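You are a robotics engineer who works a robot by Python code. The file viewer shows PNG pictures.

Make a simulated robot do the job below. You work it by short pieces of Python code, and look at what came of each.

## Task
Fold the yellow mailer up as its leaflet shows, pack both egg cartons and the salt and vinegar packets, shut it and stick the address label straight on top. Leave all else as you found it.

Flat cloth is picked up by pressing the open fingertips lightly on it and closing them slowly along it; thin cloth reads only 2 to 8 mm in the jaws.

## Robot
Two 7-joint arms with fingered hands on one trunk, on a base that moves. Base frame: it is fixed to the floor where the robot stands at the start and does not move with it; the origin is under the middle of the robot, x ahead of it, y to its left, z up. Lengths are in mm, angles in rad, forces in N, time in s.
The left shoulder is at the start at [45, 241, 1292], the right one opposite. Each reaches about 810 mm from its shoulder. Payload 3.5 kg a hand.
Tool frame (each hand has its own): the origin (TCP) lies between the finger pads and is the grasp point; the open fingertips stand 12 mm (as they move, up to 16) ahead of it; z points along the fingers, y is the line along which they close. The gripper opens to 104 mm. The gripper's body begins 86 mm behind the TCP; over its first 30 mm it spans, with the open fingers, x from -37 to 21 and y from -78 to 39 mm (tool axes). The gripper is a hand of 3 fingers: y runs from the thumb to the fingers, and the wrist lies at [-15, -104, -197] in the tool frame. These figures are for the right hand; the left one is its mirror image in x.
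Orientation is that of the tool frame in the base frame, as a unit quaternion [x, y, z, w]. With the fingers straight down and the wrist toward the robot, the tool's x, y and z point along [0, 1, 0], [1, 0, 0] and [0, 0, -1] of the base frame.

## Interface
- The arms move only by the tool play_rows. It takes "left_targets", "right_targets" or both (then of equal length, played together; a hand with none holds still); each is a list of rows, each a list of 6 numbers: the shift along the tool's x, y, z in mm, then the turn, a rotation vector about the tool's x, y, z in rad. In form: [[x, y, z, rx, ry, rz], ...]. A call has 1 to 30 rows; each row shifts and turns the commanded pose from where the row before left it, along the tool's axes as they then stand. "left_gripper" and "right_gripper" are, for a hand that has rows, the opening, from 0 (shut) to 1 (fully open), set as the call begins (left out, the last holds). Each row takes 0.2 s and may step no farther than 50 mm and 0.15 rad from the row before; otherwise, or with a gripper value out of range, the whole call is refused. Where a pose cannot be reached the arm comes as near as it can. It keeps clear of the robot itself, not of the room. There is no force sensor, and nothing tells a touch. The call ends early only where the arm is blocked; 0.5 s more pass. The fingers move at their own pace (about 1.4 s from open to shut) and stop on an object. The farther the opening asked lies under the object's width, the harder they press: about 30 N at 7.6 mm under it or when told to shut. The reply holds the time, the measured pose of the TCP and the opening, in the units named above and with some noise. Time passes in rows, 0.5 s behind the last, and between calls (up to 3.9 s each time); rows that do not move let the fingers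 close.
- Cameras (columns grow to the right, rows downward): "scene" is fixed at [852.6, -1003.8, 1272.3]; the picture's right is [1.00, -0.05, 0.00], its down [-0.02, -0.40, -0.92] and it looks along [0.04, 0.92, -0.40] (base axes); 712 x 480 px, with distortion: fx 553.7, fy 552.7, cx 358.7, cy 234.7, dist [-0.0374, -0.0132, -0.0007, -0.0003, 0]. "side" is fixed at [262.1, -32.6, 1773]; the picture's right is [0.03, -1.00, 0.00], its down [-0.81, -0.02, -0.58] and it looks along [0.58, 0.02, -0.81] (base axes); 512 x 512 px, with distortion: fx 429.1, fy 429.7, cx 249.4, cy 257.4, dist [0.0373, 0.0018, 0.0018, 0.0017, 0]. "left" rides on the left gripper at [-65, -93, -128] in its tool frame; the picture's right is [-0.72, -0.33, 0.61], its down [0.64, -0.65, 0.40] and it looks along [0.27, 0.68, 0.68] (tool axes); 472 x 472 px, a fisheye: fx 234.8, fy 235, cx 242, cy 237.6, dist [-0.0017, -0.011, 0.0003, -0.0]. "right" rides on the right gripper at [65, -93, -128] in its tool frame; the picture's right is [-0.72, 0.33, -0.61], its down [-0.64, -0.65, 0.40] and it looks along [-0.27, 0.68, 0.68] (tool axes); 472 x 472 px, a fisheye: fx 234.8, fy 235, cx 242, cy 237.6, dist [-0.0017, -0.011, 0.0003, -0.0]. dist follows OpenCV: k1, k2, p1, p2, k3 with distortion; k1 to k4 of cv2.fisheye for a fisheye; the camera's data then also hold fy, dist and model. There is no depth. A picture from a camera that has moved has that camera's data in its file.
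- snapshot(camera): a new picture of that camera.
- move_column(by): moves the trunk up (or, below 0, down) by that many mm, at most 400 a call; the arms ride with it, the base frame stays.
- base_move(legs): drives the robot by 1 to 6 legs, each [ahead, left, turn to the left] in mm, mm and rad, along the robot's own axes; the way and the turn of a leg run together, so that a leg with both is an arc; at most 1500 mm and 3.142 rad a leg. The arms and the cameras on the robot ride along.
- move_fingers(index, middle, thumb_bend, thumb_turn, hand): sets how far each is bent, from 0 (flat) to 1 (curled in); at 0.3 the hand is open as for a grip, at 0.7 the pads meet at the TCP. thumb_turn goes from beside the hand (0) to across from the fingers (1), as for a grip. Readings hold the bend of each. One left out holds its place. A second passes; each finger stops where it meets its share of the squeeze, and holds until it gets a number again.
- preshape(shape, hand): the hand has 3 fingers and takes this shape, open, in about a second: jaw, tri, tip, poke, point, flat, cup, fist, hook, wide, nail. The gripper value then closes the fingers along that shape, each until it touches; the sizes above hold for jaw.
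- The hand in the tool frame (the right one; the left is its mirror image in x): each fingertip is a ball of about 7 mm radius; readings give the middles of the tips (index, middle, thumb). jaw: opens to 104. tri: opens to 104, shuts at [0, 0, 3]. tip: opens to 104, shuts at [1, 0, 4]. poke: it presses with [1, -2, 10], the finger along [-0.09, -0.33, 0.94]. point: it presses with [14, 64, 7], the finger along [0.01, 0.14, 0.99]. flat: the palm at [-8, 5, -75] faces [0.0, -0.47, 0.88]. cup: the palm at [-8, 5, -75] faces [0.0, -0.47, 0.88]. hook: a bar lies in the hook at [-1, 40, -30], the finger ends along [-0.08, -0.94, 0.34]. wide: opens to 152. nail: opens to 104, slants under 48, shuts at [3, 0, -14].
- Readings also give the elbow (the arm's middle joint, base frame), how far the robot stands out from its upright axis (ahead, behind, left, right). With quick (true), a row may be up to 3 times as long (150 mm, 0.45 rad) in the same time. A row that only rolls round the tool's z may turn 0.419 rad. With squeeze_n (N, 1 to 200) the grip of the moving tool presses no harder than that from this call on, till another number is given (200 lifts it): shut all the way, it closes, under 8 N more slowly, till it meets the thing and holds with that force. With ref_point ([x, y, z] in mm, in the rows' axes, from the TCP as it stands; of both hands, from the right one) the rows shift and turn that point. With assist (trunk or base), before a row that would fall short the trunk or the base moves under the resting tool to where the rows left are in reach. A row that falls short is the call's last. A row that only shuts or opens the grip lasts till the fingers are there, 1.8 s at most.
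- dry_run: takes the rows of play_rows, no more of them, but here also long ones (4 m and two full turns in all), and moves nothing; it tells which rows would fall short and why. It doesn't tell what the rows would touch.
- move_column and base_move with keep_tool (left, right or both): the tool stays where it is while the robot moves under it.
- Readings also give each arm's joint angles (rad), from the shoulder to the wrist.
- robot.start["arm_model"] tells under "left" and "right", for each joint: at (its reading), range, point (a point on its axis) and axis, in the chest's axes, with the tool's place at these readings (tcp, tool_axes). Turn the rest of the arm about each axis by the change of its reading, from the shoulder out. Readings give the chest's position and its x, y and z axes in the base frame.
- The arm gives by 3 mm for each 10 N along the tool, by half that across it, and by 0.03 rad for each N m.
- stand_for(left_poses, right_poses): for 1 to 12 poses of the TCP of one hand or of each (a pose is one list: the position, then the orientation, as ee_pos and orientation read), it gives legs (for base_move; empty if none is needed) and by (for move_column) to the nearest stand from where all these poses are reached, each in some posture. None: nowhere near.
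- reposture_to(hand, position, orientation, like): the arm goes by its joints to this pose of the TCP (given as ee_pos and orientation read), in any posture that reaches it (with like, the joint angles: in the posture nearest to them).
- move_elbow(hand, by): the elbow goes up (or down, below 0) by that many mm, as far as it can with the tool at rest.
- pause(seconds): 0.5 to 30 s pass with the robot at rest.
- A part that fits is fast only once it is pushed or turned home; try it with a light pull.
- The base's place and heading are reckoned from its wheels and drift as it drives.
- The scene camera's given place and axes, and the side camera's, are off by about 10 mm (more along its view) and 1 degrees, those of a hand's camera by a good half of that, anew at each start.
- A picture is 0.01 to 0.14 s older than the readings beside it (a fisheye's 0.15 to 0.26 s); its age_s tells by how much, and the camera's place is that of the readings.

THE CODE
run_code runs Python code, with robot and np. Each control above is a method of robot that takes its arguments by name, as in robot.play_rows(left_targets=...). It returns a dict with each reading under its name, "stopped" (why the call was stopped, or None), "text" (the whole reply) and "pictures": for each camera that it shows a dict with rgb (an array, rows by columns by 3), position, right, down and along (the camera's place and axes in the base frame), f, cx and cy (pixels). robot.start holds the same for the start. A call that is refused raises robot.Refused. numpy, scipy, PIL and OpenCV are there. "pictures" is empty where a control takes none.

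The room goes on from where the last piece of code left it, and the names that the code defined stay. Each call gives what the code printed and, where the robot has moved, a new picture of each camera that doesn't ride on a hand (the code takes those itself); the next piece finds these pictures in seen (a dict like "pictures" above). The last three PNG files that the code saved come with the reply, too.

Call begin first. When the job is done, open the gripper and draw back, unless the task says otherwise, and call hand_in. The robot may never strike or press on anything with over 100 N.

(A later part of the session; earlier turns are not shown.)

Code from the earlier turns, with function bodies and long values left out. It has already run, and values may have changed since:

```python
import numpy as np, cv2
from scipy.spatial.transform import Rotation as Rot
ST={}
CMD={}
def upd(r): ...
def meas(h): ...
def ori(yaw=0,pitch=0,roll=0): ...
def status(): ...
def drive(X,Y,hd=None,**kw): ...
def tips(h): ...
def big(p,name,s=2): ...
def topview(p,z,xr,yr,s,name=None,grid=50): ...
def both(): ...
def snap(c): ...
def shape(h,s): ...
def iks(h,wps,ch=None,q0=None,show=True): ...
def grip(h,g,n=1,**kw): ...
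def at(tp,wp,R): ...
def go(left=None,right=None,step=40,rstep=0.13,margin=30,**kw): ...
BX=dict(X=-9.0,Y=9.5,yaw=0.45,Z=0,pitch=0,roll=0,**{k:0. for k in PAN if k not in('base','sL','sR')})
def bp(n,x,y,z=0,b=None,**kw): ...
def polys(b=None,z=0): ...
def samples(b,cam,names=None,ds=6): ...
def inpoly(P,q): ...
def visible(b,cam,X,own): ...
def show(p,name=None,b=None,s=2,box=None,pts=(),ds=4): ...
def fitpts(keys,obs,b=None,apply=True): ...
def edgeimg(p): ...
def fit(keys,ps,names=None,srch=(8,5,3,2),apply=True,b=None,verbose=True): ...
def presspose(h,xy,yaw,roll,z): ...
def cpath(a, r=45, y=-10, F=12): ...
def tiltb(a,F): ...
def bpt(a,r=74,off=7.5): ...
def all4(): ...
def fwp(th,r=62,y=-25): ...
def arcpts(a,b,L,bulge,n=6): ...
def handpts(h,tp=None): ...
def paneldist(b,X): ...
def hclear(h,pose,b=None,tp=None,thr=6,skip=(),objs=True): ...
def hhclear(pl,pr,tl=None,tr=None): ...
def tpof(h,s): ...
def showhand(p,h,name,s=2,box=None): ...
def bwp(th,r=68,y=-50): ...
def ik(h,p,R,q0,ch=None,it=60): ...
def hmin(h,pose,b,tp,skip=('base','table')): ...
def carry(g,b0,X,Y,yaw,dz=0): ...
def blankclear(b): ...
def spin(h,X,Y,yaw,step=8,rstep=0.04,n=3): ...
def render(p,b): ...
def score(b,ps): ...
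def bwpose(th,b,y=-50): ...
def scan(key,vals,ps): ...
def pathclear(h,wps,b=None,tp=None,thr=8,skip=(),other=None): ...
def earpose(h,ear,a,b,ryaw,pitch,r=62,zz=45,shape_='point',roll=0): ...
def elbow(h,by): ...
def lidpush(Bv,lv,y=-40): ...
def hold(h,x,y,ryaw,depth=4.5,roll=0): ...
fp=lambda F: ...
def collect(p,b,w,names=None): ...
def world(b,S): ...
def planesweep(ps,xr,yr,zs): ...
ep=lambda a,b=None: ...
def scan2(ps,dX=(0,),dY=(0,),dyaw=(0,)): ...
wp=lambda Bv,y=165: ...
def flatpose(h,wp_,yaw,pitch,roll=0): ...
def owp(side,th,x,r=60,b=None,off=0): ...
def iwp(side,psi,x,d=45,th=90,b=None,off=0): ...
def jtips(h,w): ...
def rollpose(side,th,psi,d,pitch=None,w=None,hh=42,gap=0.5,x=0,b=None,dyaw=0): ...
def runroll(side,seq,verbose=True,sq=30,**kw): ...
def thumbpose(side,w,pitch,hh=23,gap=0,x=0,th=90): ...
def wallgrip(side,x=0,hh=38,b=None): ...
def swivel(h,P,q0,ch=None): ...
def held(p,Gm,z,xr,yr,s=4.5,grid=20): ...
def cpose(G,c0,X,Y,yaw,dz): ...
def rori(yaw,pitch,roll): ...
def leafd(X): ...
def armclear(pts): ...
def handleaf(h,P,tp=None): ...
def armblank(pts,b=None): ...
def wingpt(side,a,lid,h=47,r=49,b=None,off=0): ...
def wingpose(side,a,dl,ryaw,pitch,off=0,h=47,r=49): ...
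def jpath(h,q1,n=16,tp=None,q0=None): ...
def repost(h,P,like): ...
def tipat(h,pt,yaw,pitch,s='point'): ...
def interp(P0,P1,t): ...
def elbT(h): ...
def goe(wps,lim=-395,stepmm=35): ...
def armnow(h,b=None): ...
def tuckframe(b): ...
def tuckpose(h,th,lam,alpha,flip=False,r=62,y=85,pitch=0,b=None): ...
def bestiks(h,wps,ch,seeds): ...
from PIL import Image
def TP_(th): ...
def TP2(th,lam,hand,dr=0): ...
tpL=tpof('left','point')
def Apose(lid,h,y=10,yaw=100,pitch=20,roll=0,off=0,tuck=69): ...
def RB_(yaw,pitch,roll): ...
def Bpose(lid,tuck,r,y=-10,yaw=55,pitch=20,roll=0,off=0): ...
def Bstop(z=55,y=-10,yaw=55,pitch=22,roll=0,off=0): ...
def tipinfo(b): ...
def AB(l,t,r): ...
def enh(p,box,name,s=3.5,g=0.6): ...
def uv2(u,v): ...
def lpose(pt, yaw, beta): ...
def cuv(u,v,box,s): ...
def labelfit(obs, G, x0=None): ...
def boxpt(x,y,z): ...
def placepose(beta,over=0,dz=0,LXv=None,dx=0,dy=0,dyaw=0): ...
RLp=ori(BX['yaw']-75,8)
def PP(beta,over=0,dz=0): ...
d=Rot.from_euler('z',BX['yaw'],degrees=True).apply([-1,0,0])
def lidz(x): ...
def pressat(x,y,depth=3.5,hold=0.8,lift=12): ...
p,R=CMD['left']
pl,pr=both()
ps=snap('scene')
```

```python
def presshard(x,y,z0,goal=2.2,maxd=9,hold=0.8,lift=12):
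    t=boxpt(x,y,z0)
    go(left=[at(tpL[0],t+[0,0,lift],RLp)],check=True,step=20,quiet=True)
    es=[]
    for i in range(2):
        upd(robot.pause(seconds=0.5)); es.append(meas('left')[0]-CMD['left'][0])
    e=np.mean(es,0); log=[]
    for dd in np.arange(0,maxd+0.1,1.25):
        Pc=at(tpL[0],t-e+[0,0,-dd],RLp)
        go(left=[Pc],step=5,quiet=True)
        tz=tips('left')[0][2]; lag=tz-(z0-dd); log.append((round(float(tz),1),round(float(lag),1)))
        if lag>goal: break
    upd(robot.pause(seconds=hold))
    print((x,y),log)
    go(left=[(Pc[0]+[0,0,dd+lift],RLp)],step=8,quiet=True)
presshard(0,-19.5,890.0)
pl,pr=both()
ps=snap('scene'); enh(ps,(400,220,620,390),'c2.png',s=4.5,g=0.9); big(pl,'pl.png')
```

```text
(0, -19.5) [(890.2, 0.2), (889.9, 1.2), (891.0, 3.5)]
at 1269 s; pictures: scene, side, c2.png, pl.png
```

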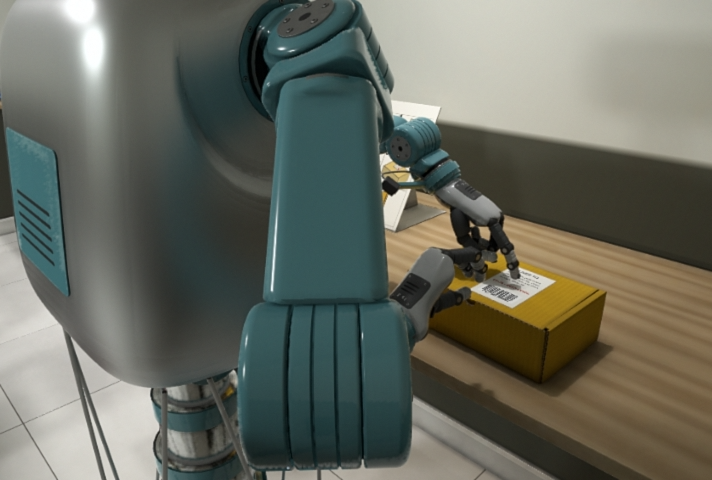

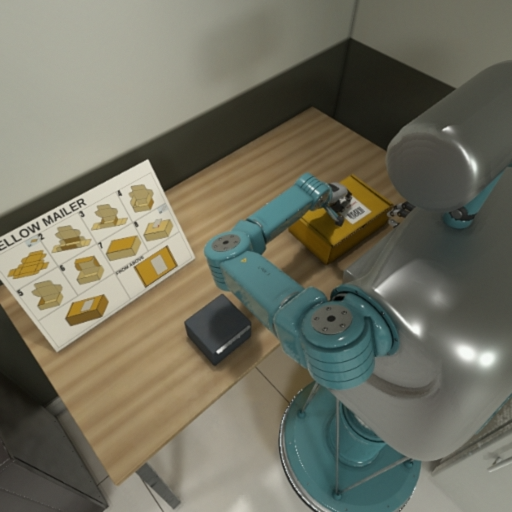

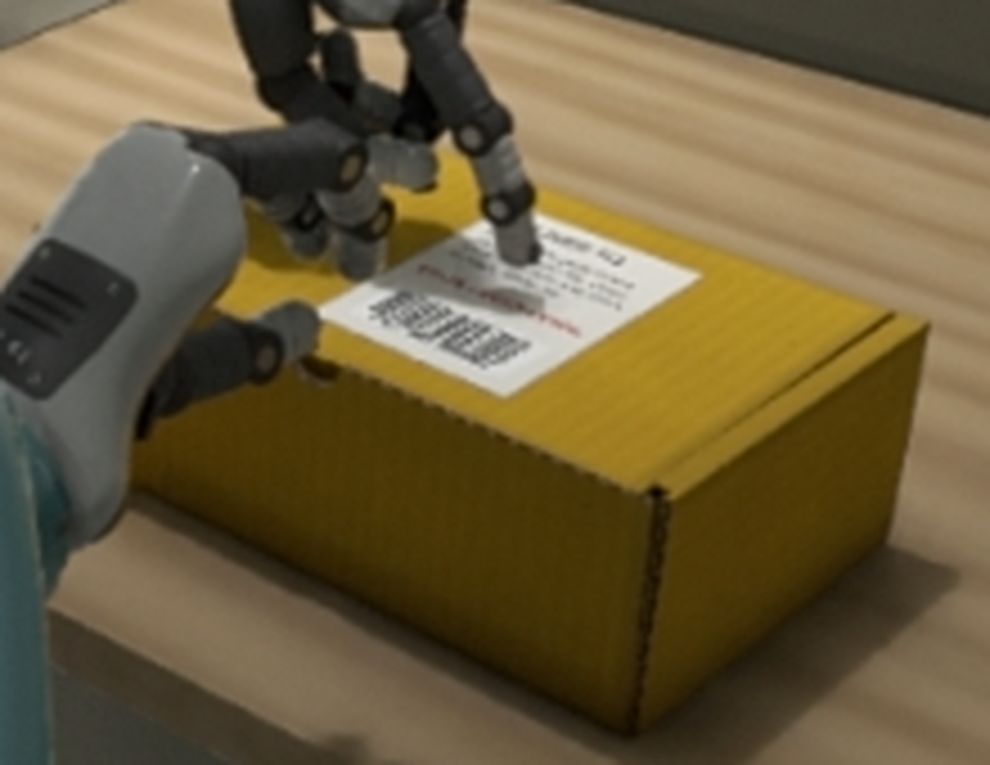

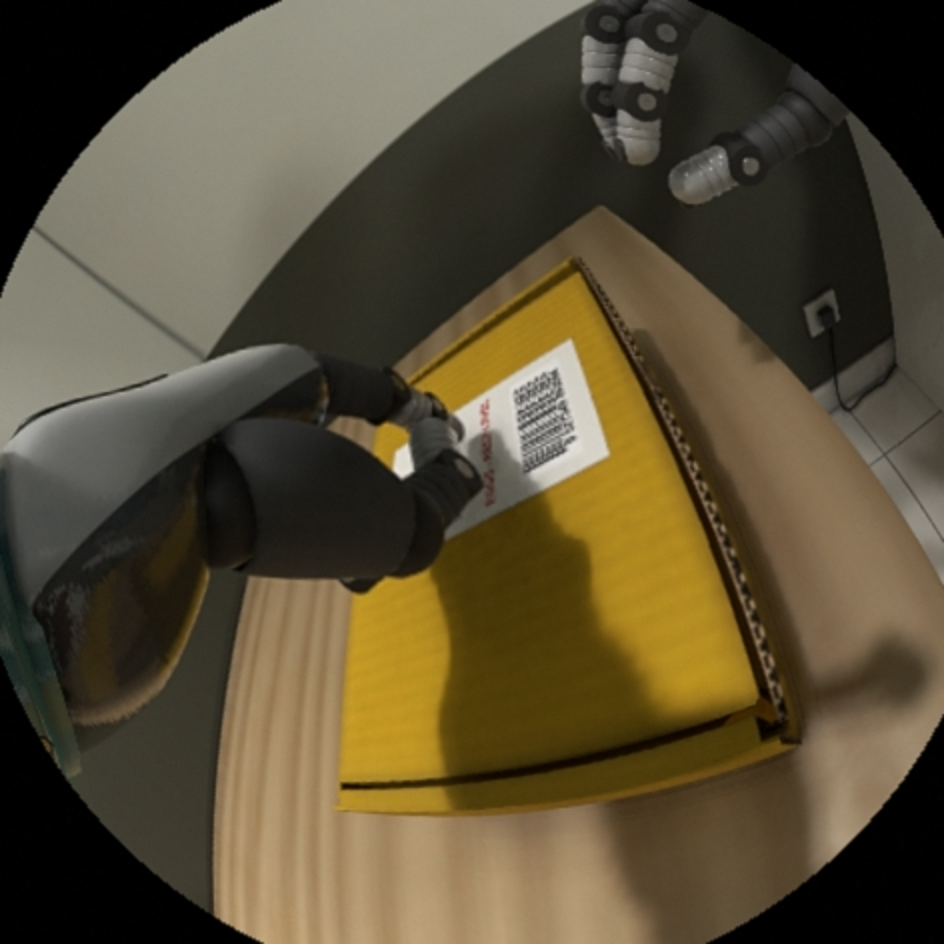

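```python
pts=[(45,-19.5),(45,-46),(45,7),(0,7),(0,-46),(-45,-46),(-45,-19.5),(-45,7)]
for x,y in pts:
    P=at(tpL[0],boxpt(x,y,890.3+x*0.037),RLp)
    print((x,y),hhclear(P,CMD['right'],tpL,None),int(iks('left',[P],show=False)[0][1]),hclear('left',P,dict(BX,lid=90.2),tpL,10))
for x,y in pts:
    presshard(x,y,890.3+x*0.037,goal=2.0,maxd=5,hold=0.6)
pl,pr=both()
ps=snap('scene'); enh(ps,(400,220,620,390),'c2.png',s=4.5,g=0.9); big(pl,'pl.png')
```

```text
(45, -19.5) (154, 'thumb_tip', 'index_tip') 0 index_tip~lid:-1
(45, -46) (139, 'cam', 'index_d') 0 index_tip~lid:-1
(45, 7) (162, 'thumb_tip', 'index_tip') 0 index_tip~lid:-1
(0, 7) (122, 'index', 'index_tip') 0 index_tip~lid:-1
(0, -46) (106, 'thumb_d', 'index_tip') 0 index_tip~lid:-1
(-45, -46) (65, 'palm', 'index_tip') 0 index_tip~lid:-0
(-45, -19.5) (72, 'index', 'index_tip') 0 index_tip~lid:-0
(-45, 7) (83, 'index', 'index_tip') 0 index_tip~lid:-0
(45, -19.5) [(891.9, -0.0), (891.1, 0.4), (891.4, 2.0), (890.4, 2.2)]
(45, -46) [(892.4, 0.5), (892.2, 1.5), (891.4, 1.9), (890.2, 2.0), (890.0, 3.0)]
(45, 7) [(891.7, -0.3), (890.4, -0.3), (890.3, 0.8), (890.3, 2.1)]
(0, 7) [(890.1, -0.2), (890.6, 1.6), (889.5, 1.7), (887.1, 0.6), (888.1, 2.8)]
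(0, -46) [(889.6, -0.7), (889.1, 0.0), (889.7, 1.9), (889.7, 3.2)]
(-45, -46) [(888.6, -0.0), (887.0, -0.4), (887.2, 1.1), (887.2, 2.3)]
(-45, -19.5) [(890.4, 1.8), (889.8, 2.4)]
(-45, 7) [(889.5, 0.9), (887.8, 0.5), (889.3, 3.2)]
at 1317 s; pictures: scene, side, c2.png, pl.png
```

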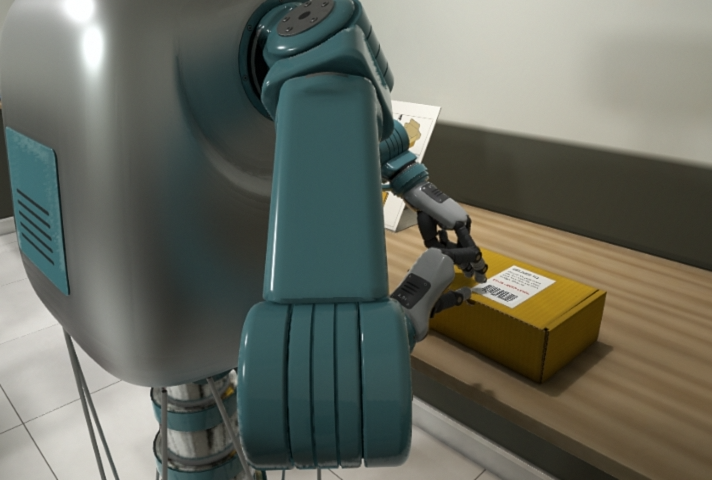

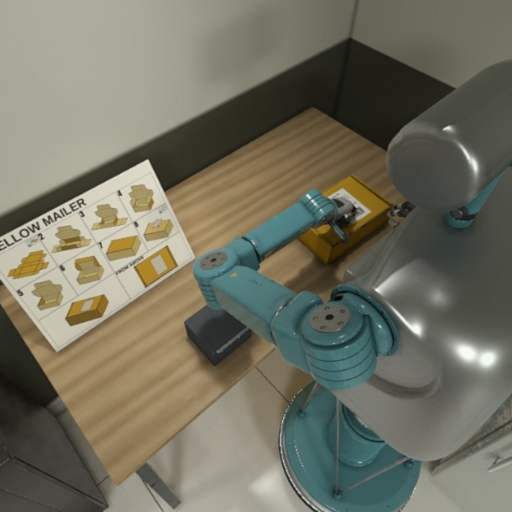

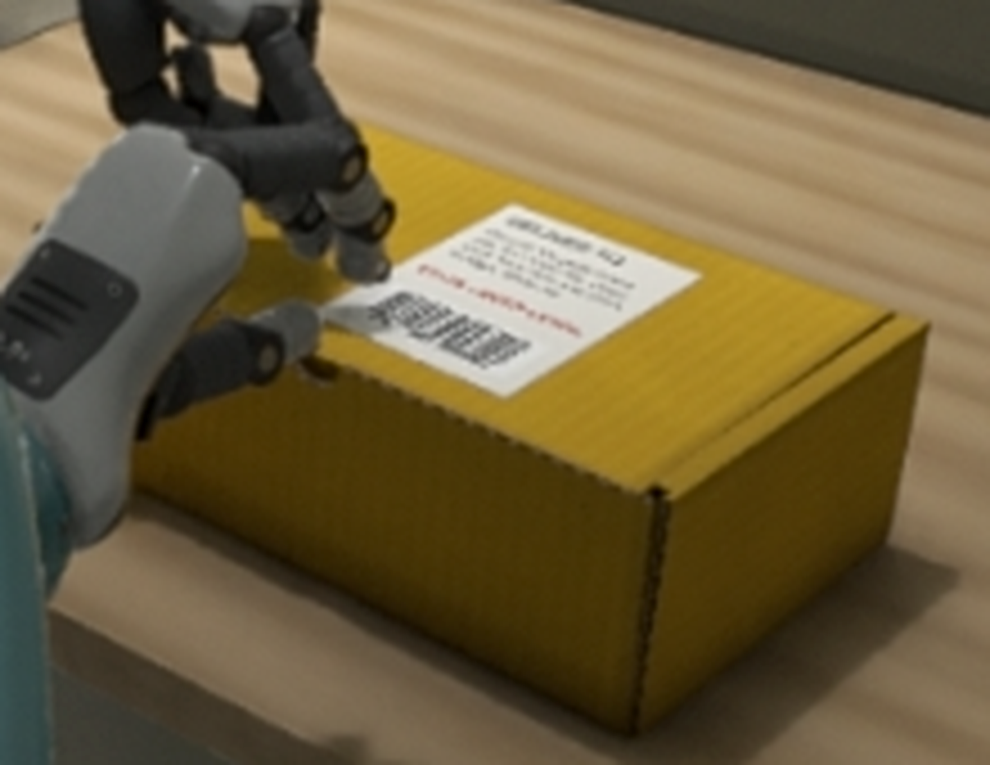

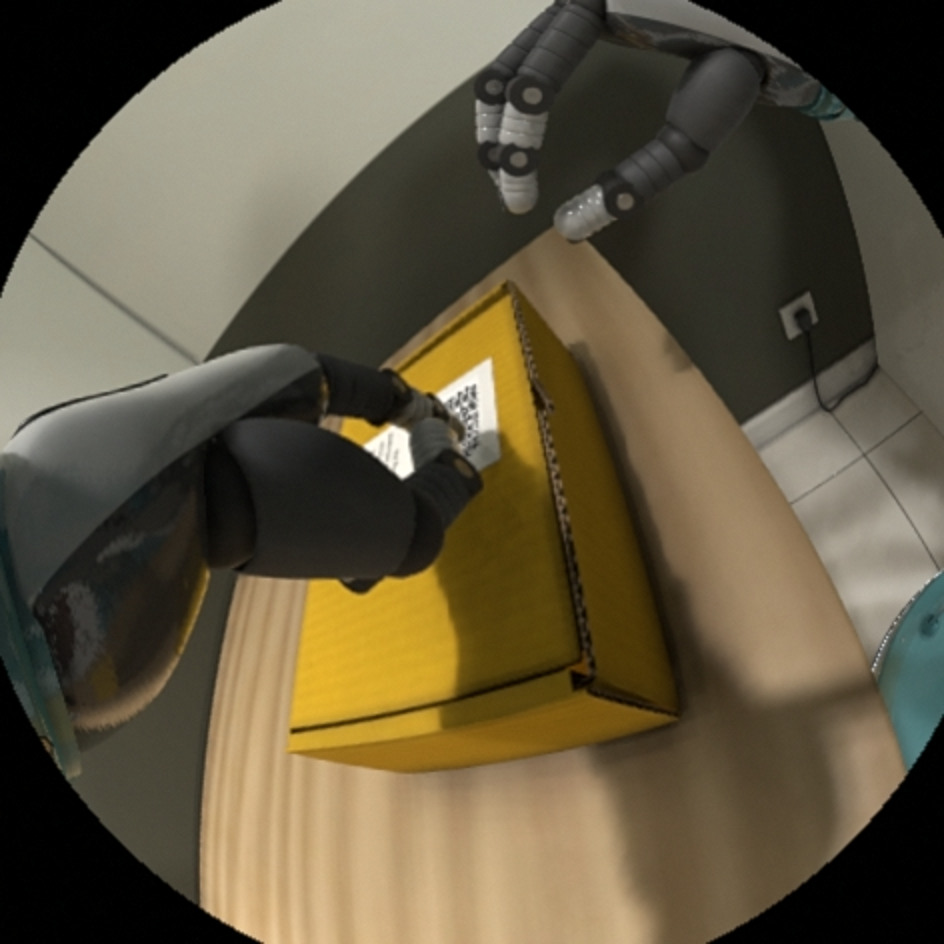

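```python
Vw=at(tpL[0],boxpt(60,30,975),RLp)
p,R=CMD['left']
go(left=[(p+[0,0,25],R),Vw],check=True,step=30); upd(robot.pause(seconds=0.7))
pa=snap('left'); sa=snap('scene')
t=boxpt(0,-19.5,890.3)
go(left=[at(tpL[0],t+[0,0,12],RLp)],check=True,step=25,quiet=True)
e=meas('left')[0]-CMD['left'][0]
Pc=at(tpL[0],t-e+[0,0,-2.2],RLp)
go(left=[Pc],step=4,quiet=True); print(tips('left')[0])
go(left=[(Pc[0]+[0,7,0],RLp)],step=1.5,quiet=True); print(tips('left')[0])
go(left=[(Pc[0]+[0,7,15],RLp)],step=8,quiet=True)
go(left=[Vw],check=True,step=30); upd(robot.pause(seconds=0.7))
pb=snap('left'); sb=snap('scene')
topview(pa,884.0,(-50,150),(-130,150),3.4,'ta.png',grid=20); topview(pb,884.0,(-50,150),(-130,150),3.4,'tb.png',grid=20)
A_=np.asarray(enh(sa,(400,230,620,390),None,s=4,g=1)).astype(int); B__=np.asarray(enh(sb,(400,230,620,390),None,s=4,g=1)).astype(int)
Image.fromarray(np.clip(128+(B__-A_)*2,0,255).astype('uint8')).save('diff.png')
```

```text
left at [112.9  99.5 968.5] err [ 0.7 -0.8  2.2] rot [-0.001 -0.001 -0.001] w 0.0
[ 53.159  -9.445 889.626]
[ 50.923  -3.432 889.399]
left at [113.1 100.3 967.2] err [ 0.9 -0.   0.9] rot [-0.001 -0.003  0.001] w 96.2
at 1326 s; pictures: scene, side, ta.png, tb.png, diff.png
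```

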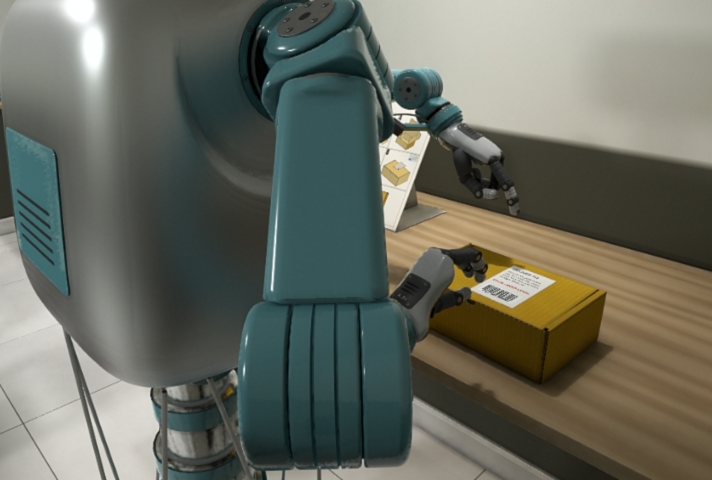

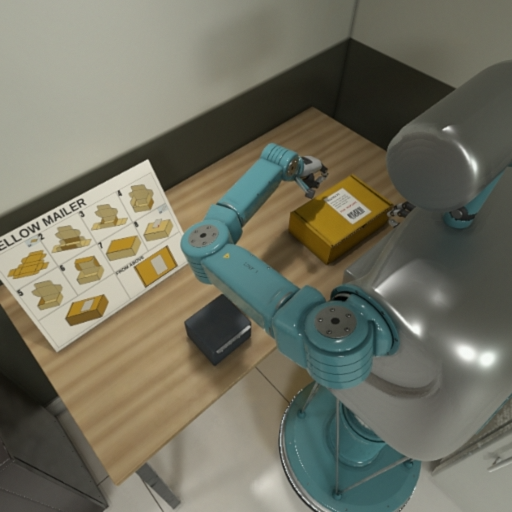

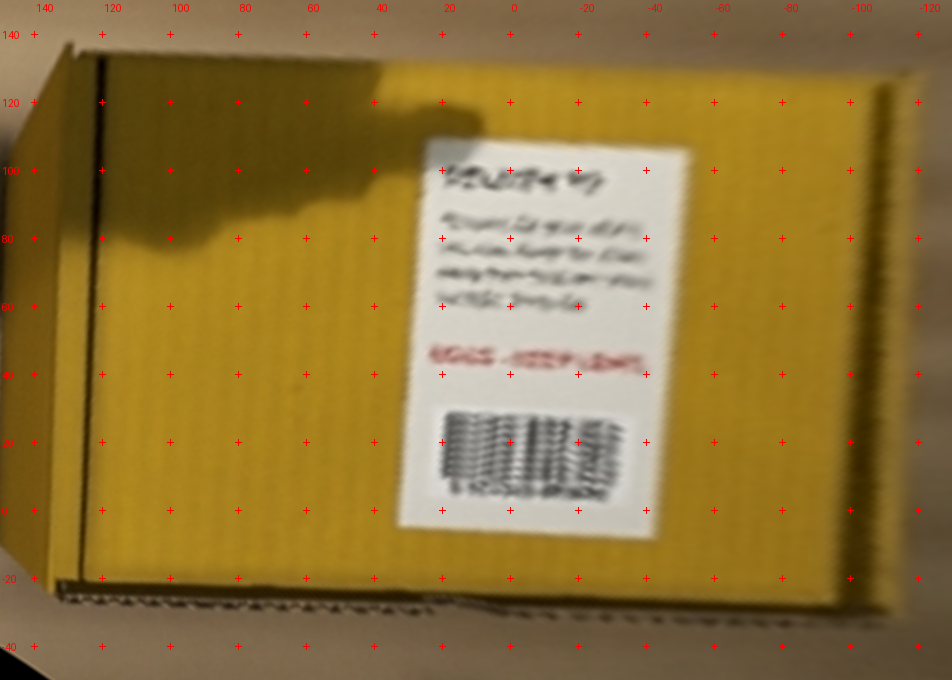

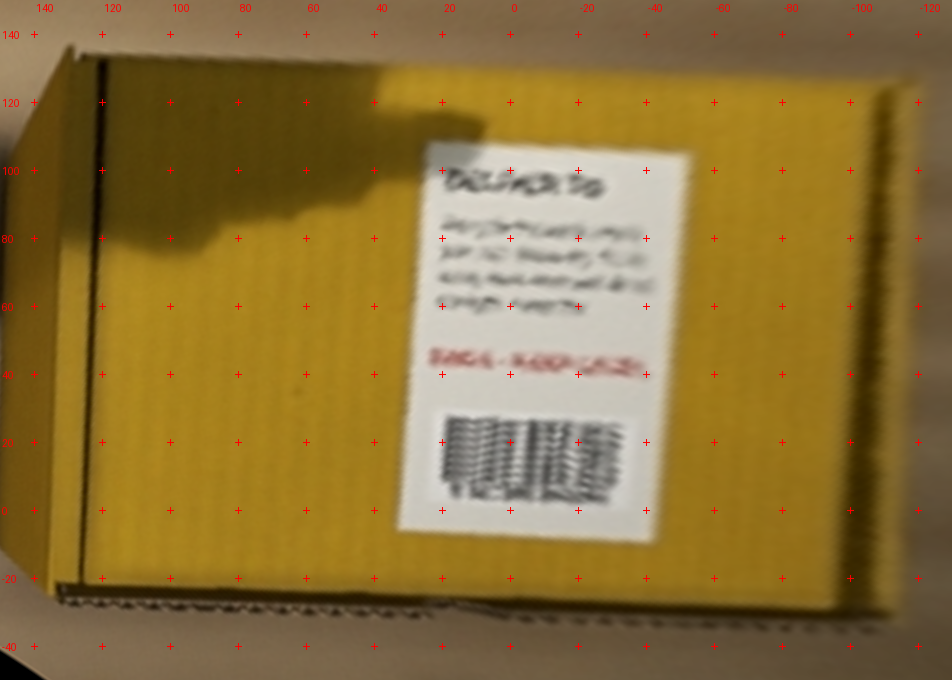

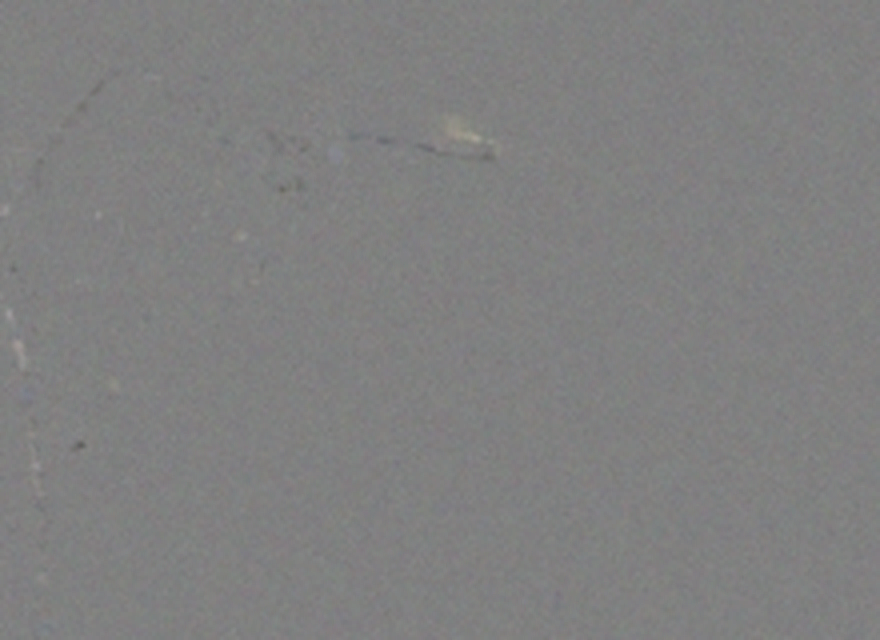

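```python
RL2=ori(BX['yaw']-80,19)
t=boxpt(0,-22,890.0)
P0=at(tpL[0],t+[0,0,12],RL2)
print(hclear('left',at(tpL[0],t,RL2),dict(BX,lid=90.2),tpL,12))
go(left=[P0],check=True,step=25,quiet=True); upd(robot.pause(seconds=0.5))
e=tips('left')[0]-(t+[0,0,12])
Pc=at(tpL[0],t-e+[0,0,-2.8],RL2)
go(left=[Pc],step=4,quiet=True); print(tips('left')[0],ST['left_bend'],meas('left')[0]-Pc[0])
s0=snap('scene')
go(left=[(Pc[0]+[0,8,0],RL2)],step=1.5,quiet=True); print(tips('left')[0],ST['left_bend'],meas('left')[0]-CMD['left'][0])
go(left=[(Pc[0]+[0,8,15],RL2)],step=8,quiet=True)
go(left=[Vw],check=True,step=30); upd(robot.pause(seconds=0.7))
pc=snap('left'); sc_=snap('scene')
topview(pc,884.0,(-50,150),(-130,150),3.4,'tb.png',grid=20)
B__=np.asarray(enh(sc_,(400,230,620,390),None,s=4,g=1)).astype(int)
Image.fromarray(np.clip(128+(B__-A_)*2,0,255).astype('uint8')).save('diff.png'); enh(s0,(430,200,610,330),'c2.png',s=5.5,g=0.9)
```

```text
index_tip~lid:-1 thumb~lid:7 index_d~lid:9 thumb_d~lid:9
[ 50.297 -14.679 887.797] [0.29, 1.0, 0.98, 0.87] [1.299 0.5   2.003]
[ 50.611  -9.07  888.659] [0.28, 1.0, 0.98, 0.87] [ 1.623 -0.555  2.403]
left at [112.2 100.7 968. ] err [0.  0.4 1.7] rot [-0.004 -0.004  0.004] w 0.1
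at 1334 s; pictures: scene, side, tb.png, diff.png, c2.png
```

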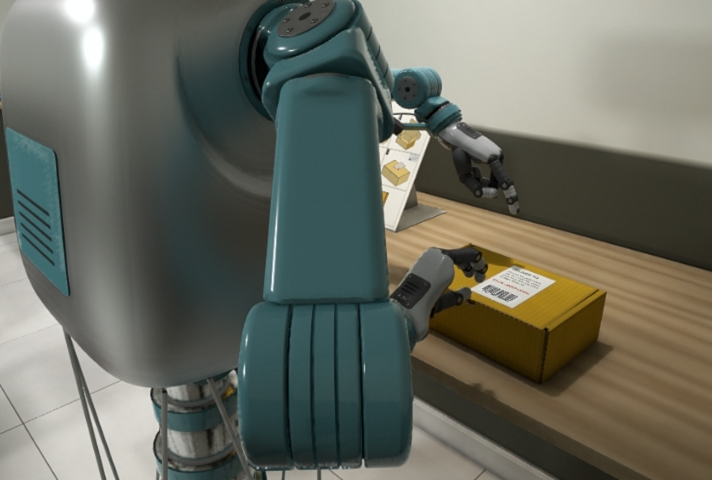

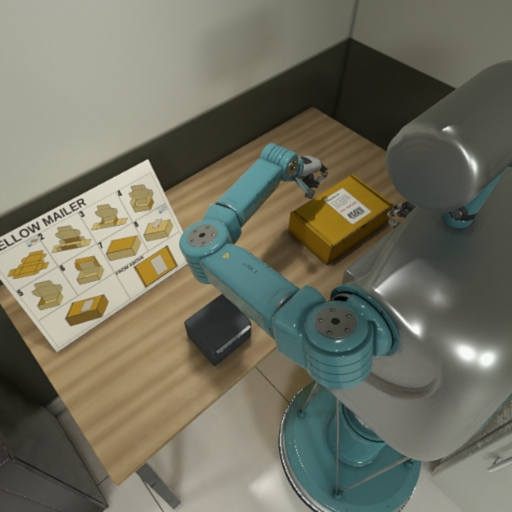

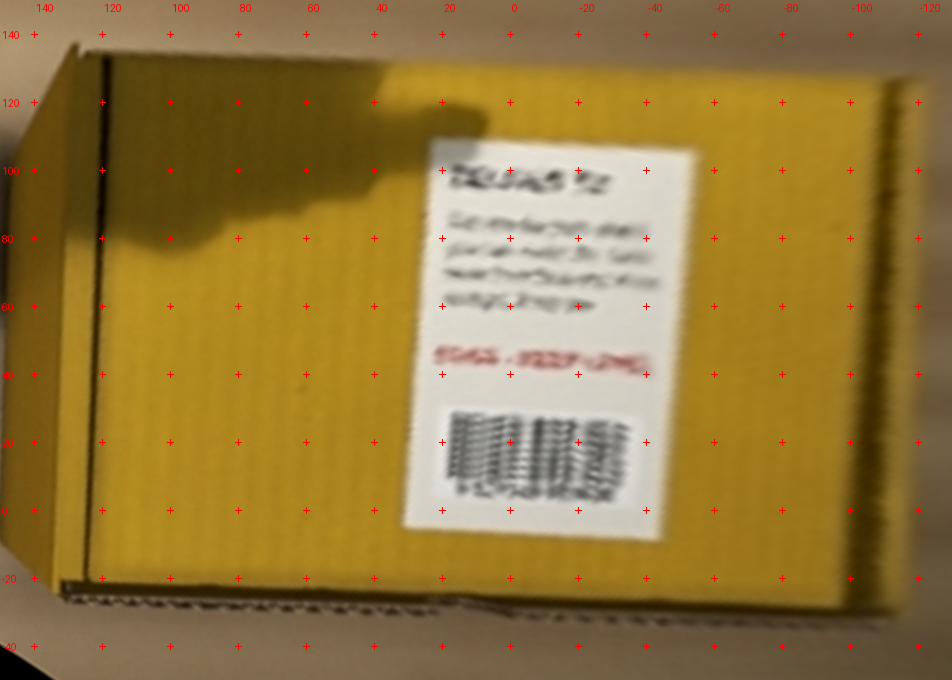

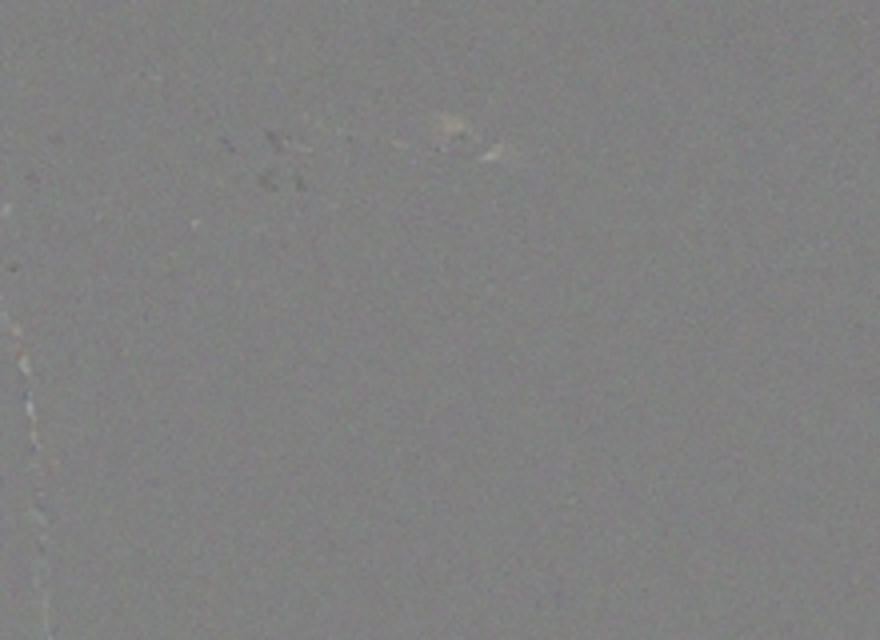

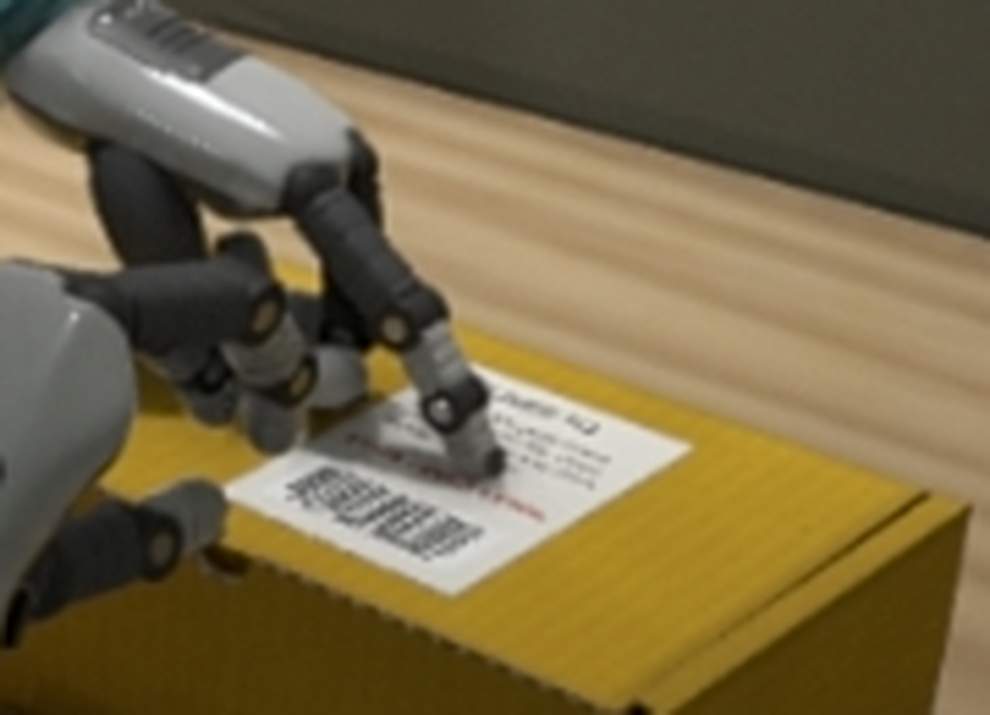

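```python
RL3=ori(BX['yaw']-78,14)
def press2(x,y,depth=3.8):
    z0=888.8+0.037*x; t=boxpt(x,y,z0)
    go(left=[at(tpL[0],t+[0,0,14],RL3)],check=True,step=25,quiet=True)
    Pc=at(tpL[0],t+[0,0,-depth],RL3)
    go(left=[at(tpL[0],t+[0,0,3],RL3),Pc],step=3,quiet=True)
    upd(robot.pause(seconds=1.0))
    print((x,y),'tip z',round(tips('left')[0][2],1),'aim',round(z0-depth,1))
    go(left=[at(tpL[0],t+[0,0,14],RL3)],step=8,quiet=True)
for x,y in [(45,-19.5),(0,-19.5),(-45,-46),(-45,-19.5),(-45,7)]: press2(x,y)
p,R=CMD['left']
go(left=[(p+[0,0,25],R),Vw],check=True,step=30); upd(robot.pause(seconds=0.7))
pc=snap('left'); sc_=snap('scene')
topview(pc,884.0,(-50,150),(-130,150),3.4,'tb.png',grid=20); big(pc,'pl.png')
```

```text
(45, -19.5) tip z 891.3 aim 886.7
(0, -19.5) tip z 888.4 aim 885.0
(-45, -46) tip z 888.3 aim 883.3
(-45, -19.5) tip z 887.9 aim 883.3
(-45, 7) tip z 887.3 aim 883.3
left at [111.5 102.1 969.6] err [-0.7  1.8  3.3] rot [-0.01  -0.003 -0.001] w 0.0
at 1359 s; pictures: scene, side, tb.png, pl.png
```

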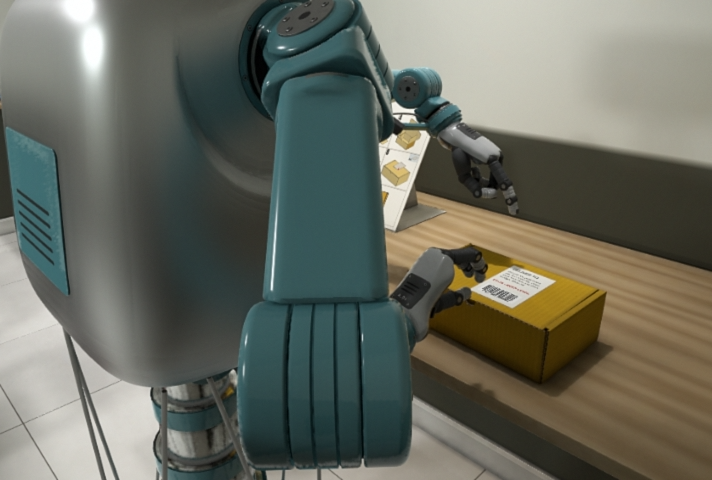

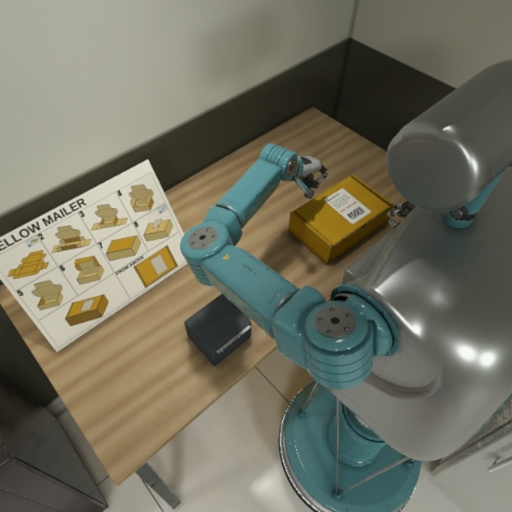

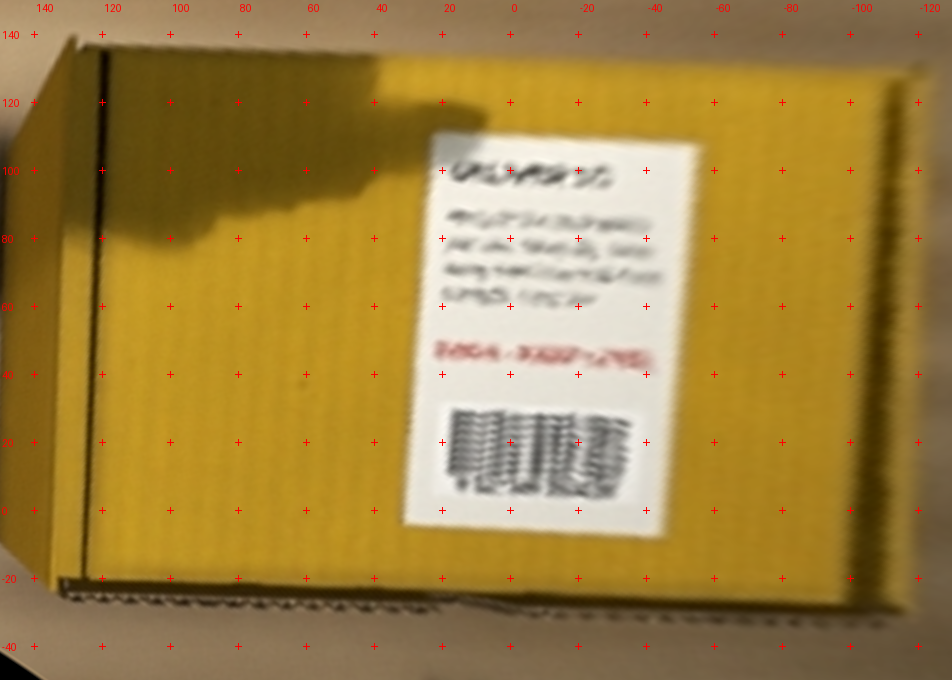

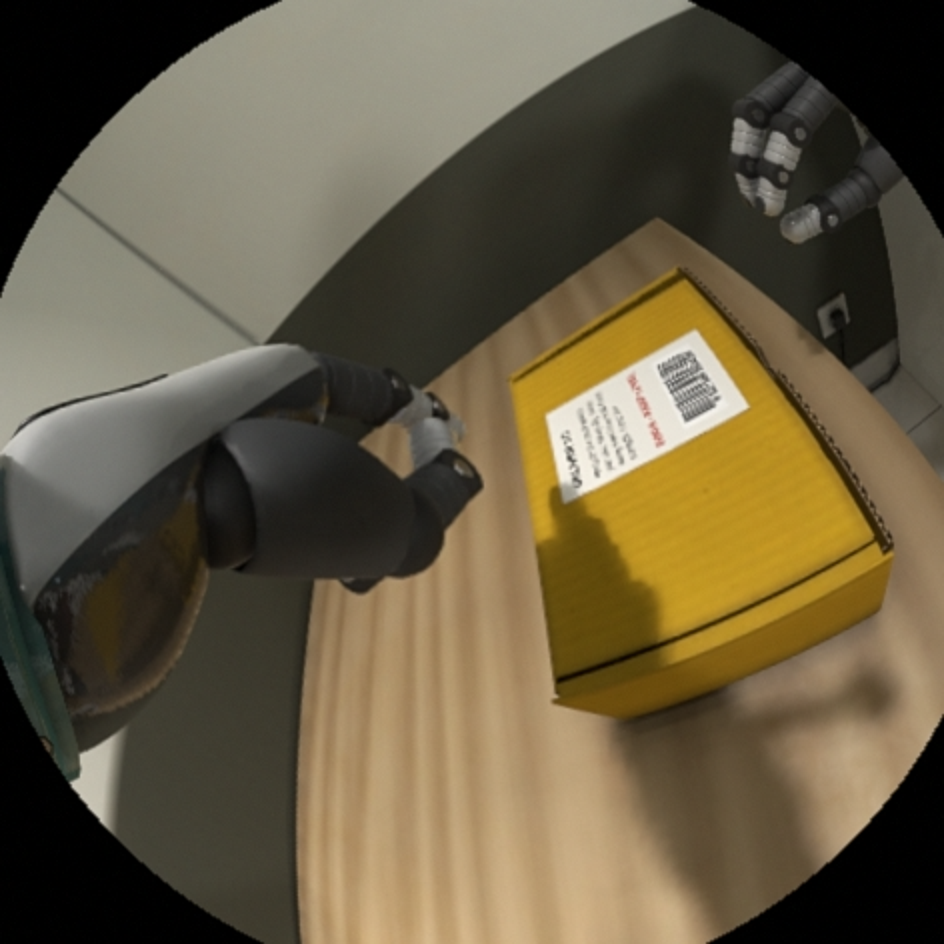

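```python
p,R=CMD['left']
go(left=[(p+[-40,30,50],R)],check=True,step=30)
drive(-400,400,0)
drive(-560,520,0)
shape('left','jaw'); grip('left',1.0,3); grip('right',1.0,6)
upd(robot.pause(seconds=10))
status()
s1=snap('scene'); s2=snap('side'); pl,pr=both()
st=robot.start['pictures']; print(st.keys())
def side_by(a,b,name):
    Image.fromarray(np.concatenate([a,b],axis=0 if a.shape[1]>a.shape[0] else 1)).save(name)
side_by(st['scene']['rgb'],s1['rgb'],'cmp_scene.png'); side_by(st['side']['rgb'],s2['rgb'],'cmp_side.png')
enh(s1,(390,220,630,400),'c2.png',s=4,g=0.85)
```

```text
left at [  70.7  131.1 1016.7] err [-1.5  0.8  0.4] rot [-0.006 -0.004 -0.001] w 0.0
t 1379.8 robot -555 519 -0.0 chest [-515.  521. 1226.]
left [-136.2  397.7 1016.6] z [ 0.03 -0.14 -0.99] y [ 0.2  -0.97  0.14] w 95.8 elb [-201.  799. 1164.] q [1.466, 0.234, -1.408, 1.744, 1.279, -0.93, 0.14]
right [-292.1  249.   940.6] z [ 0.93 -0.05 -0.38] y [ 0.37 -0.09  0.92] w 102.9 elb [-675.   86. 1076.] q [-0.88, 0.738, -0.398, 2.225, 0.993, 1.155, -0.787]
dict_keys(['scene', 'right', 'left', 'side'])
at 1384 s; pictures: scene, side, cmp_scene.png, cmp_side.png, c2.png
```

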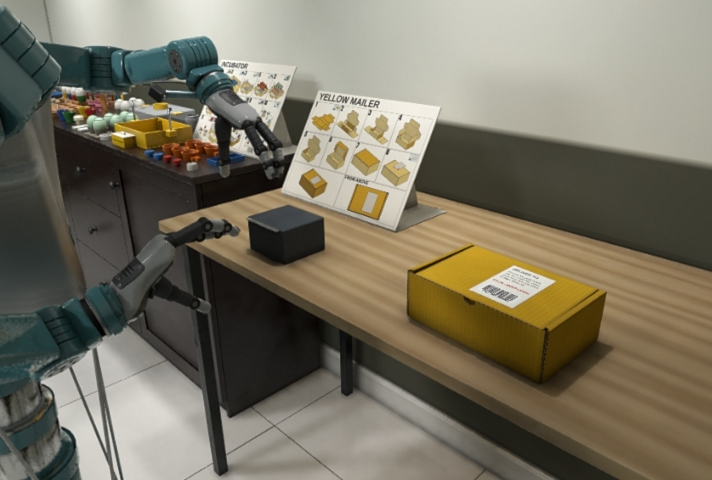

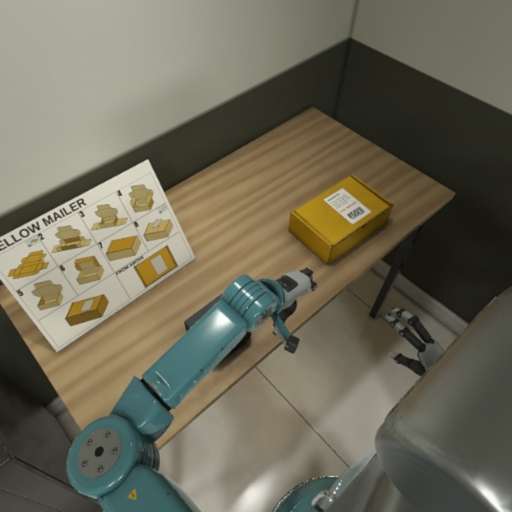

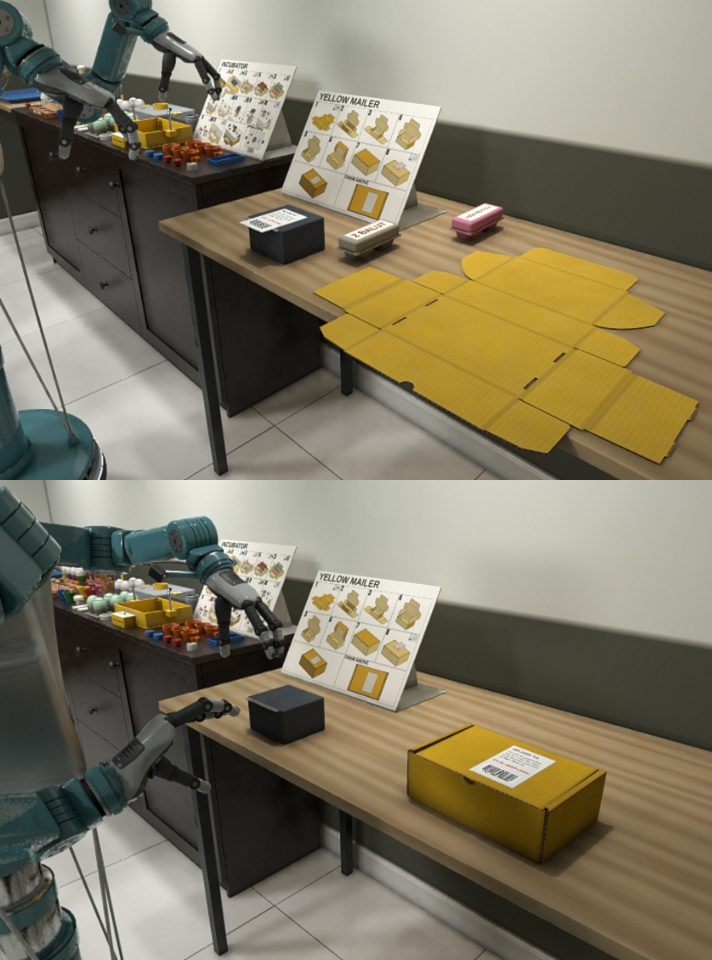

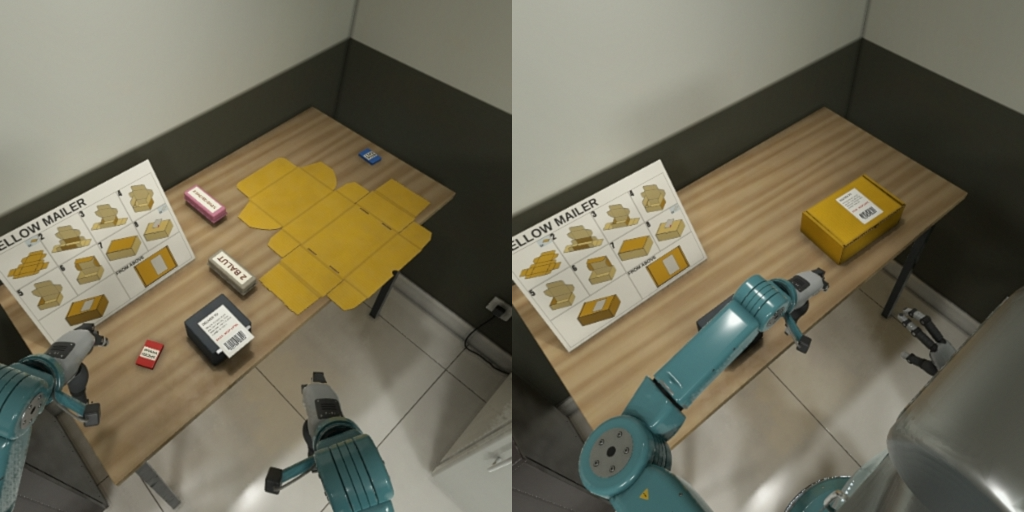

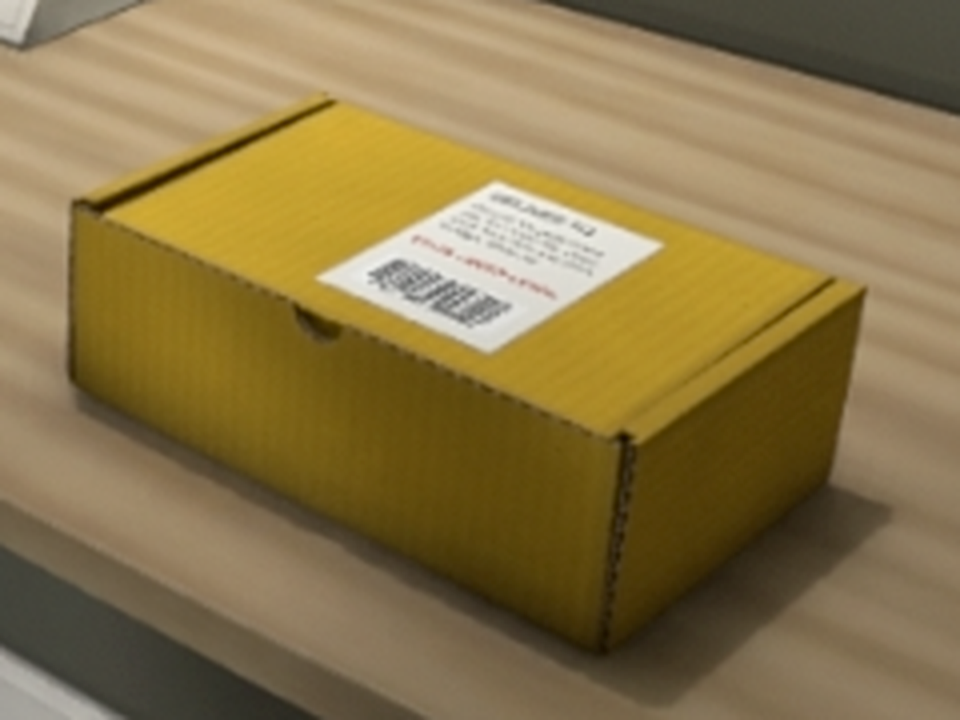

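Request:
hand_in()

```text
Handed in.
```

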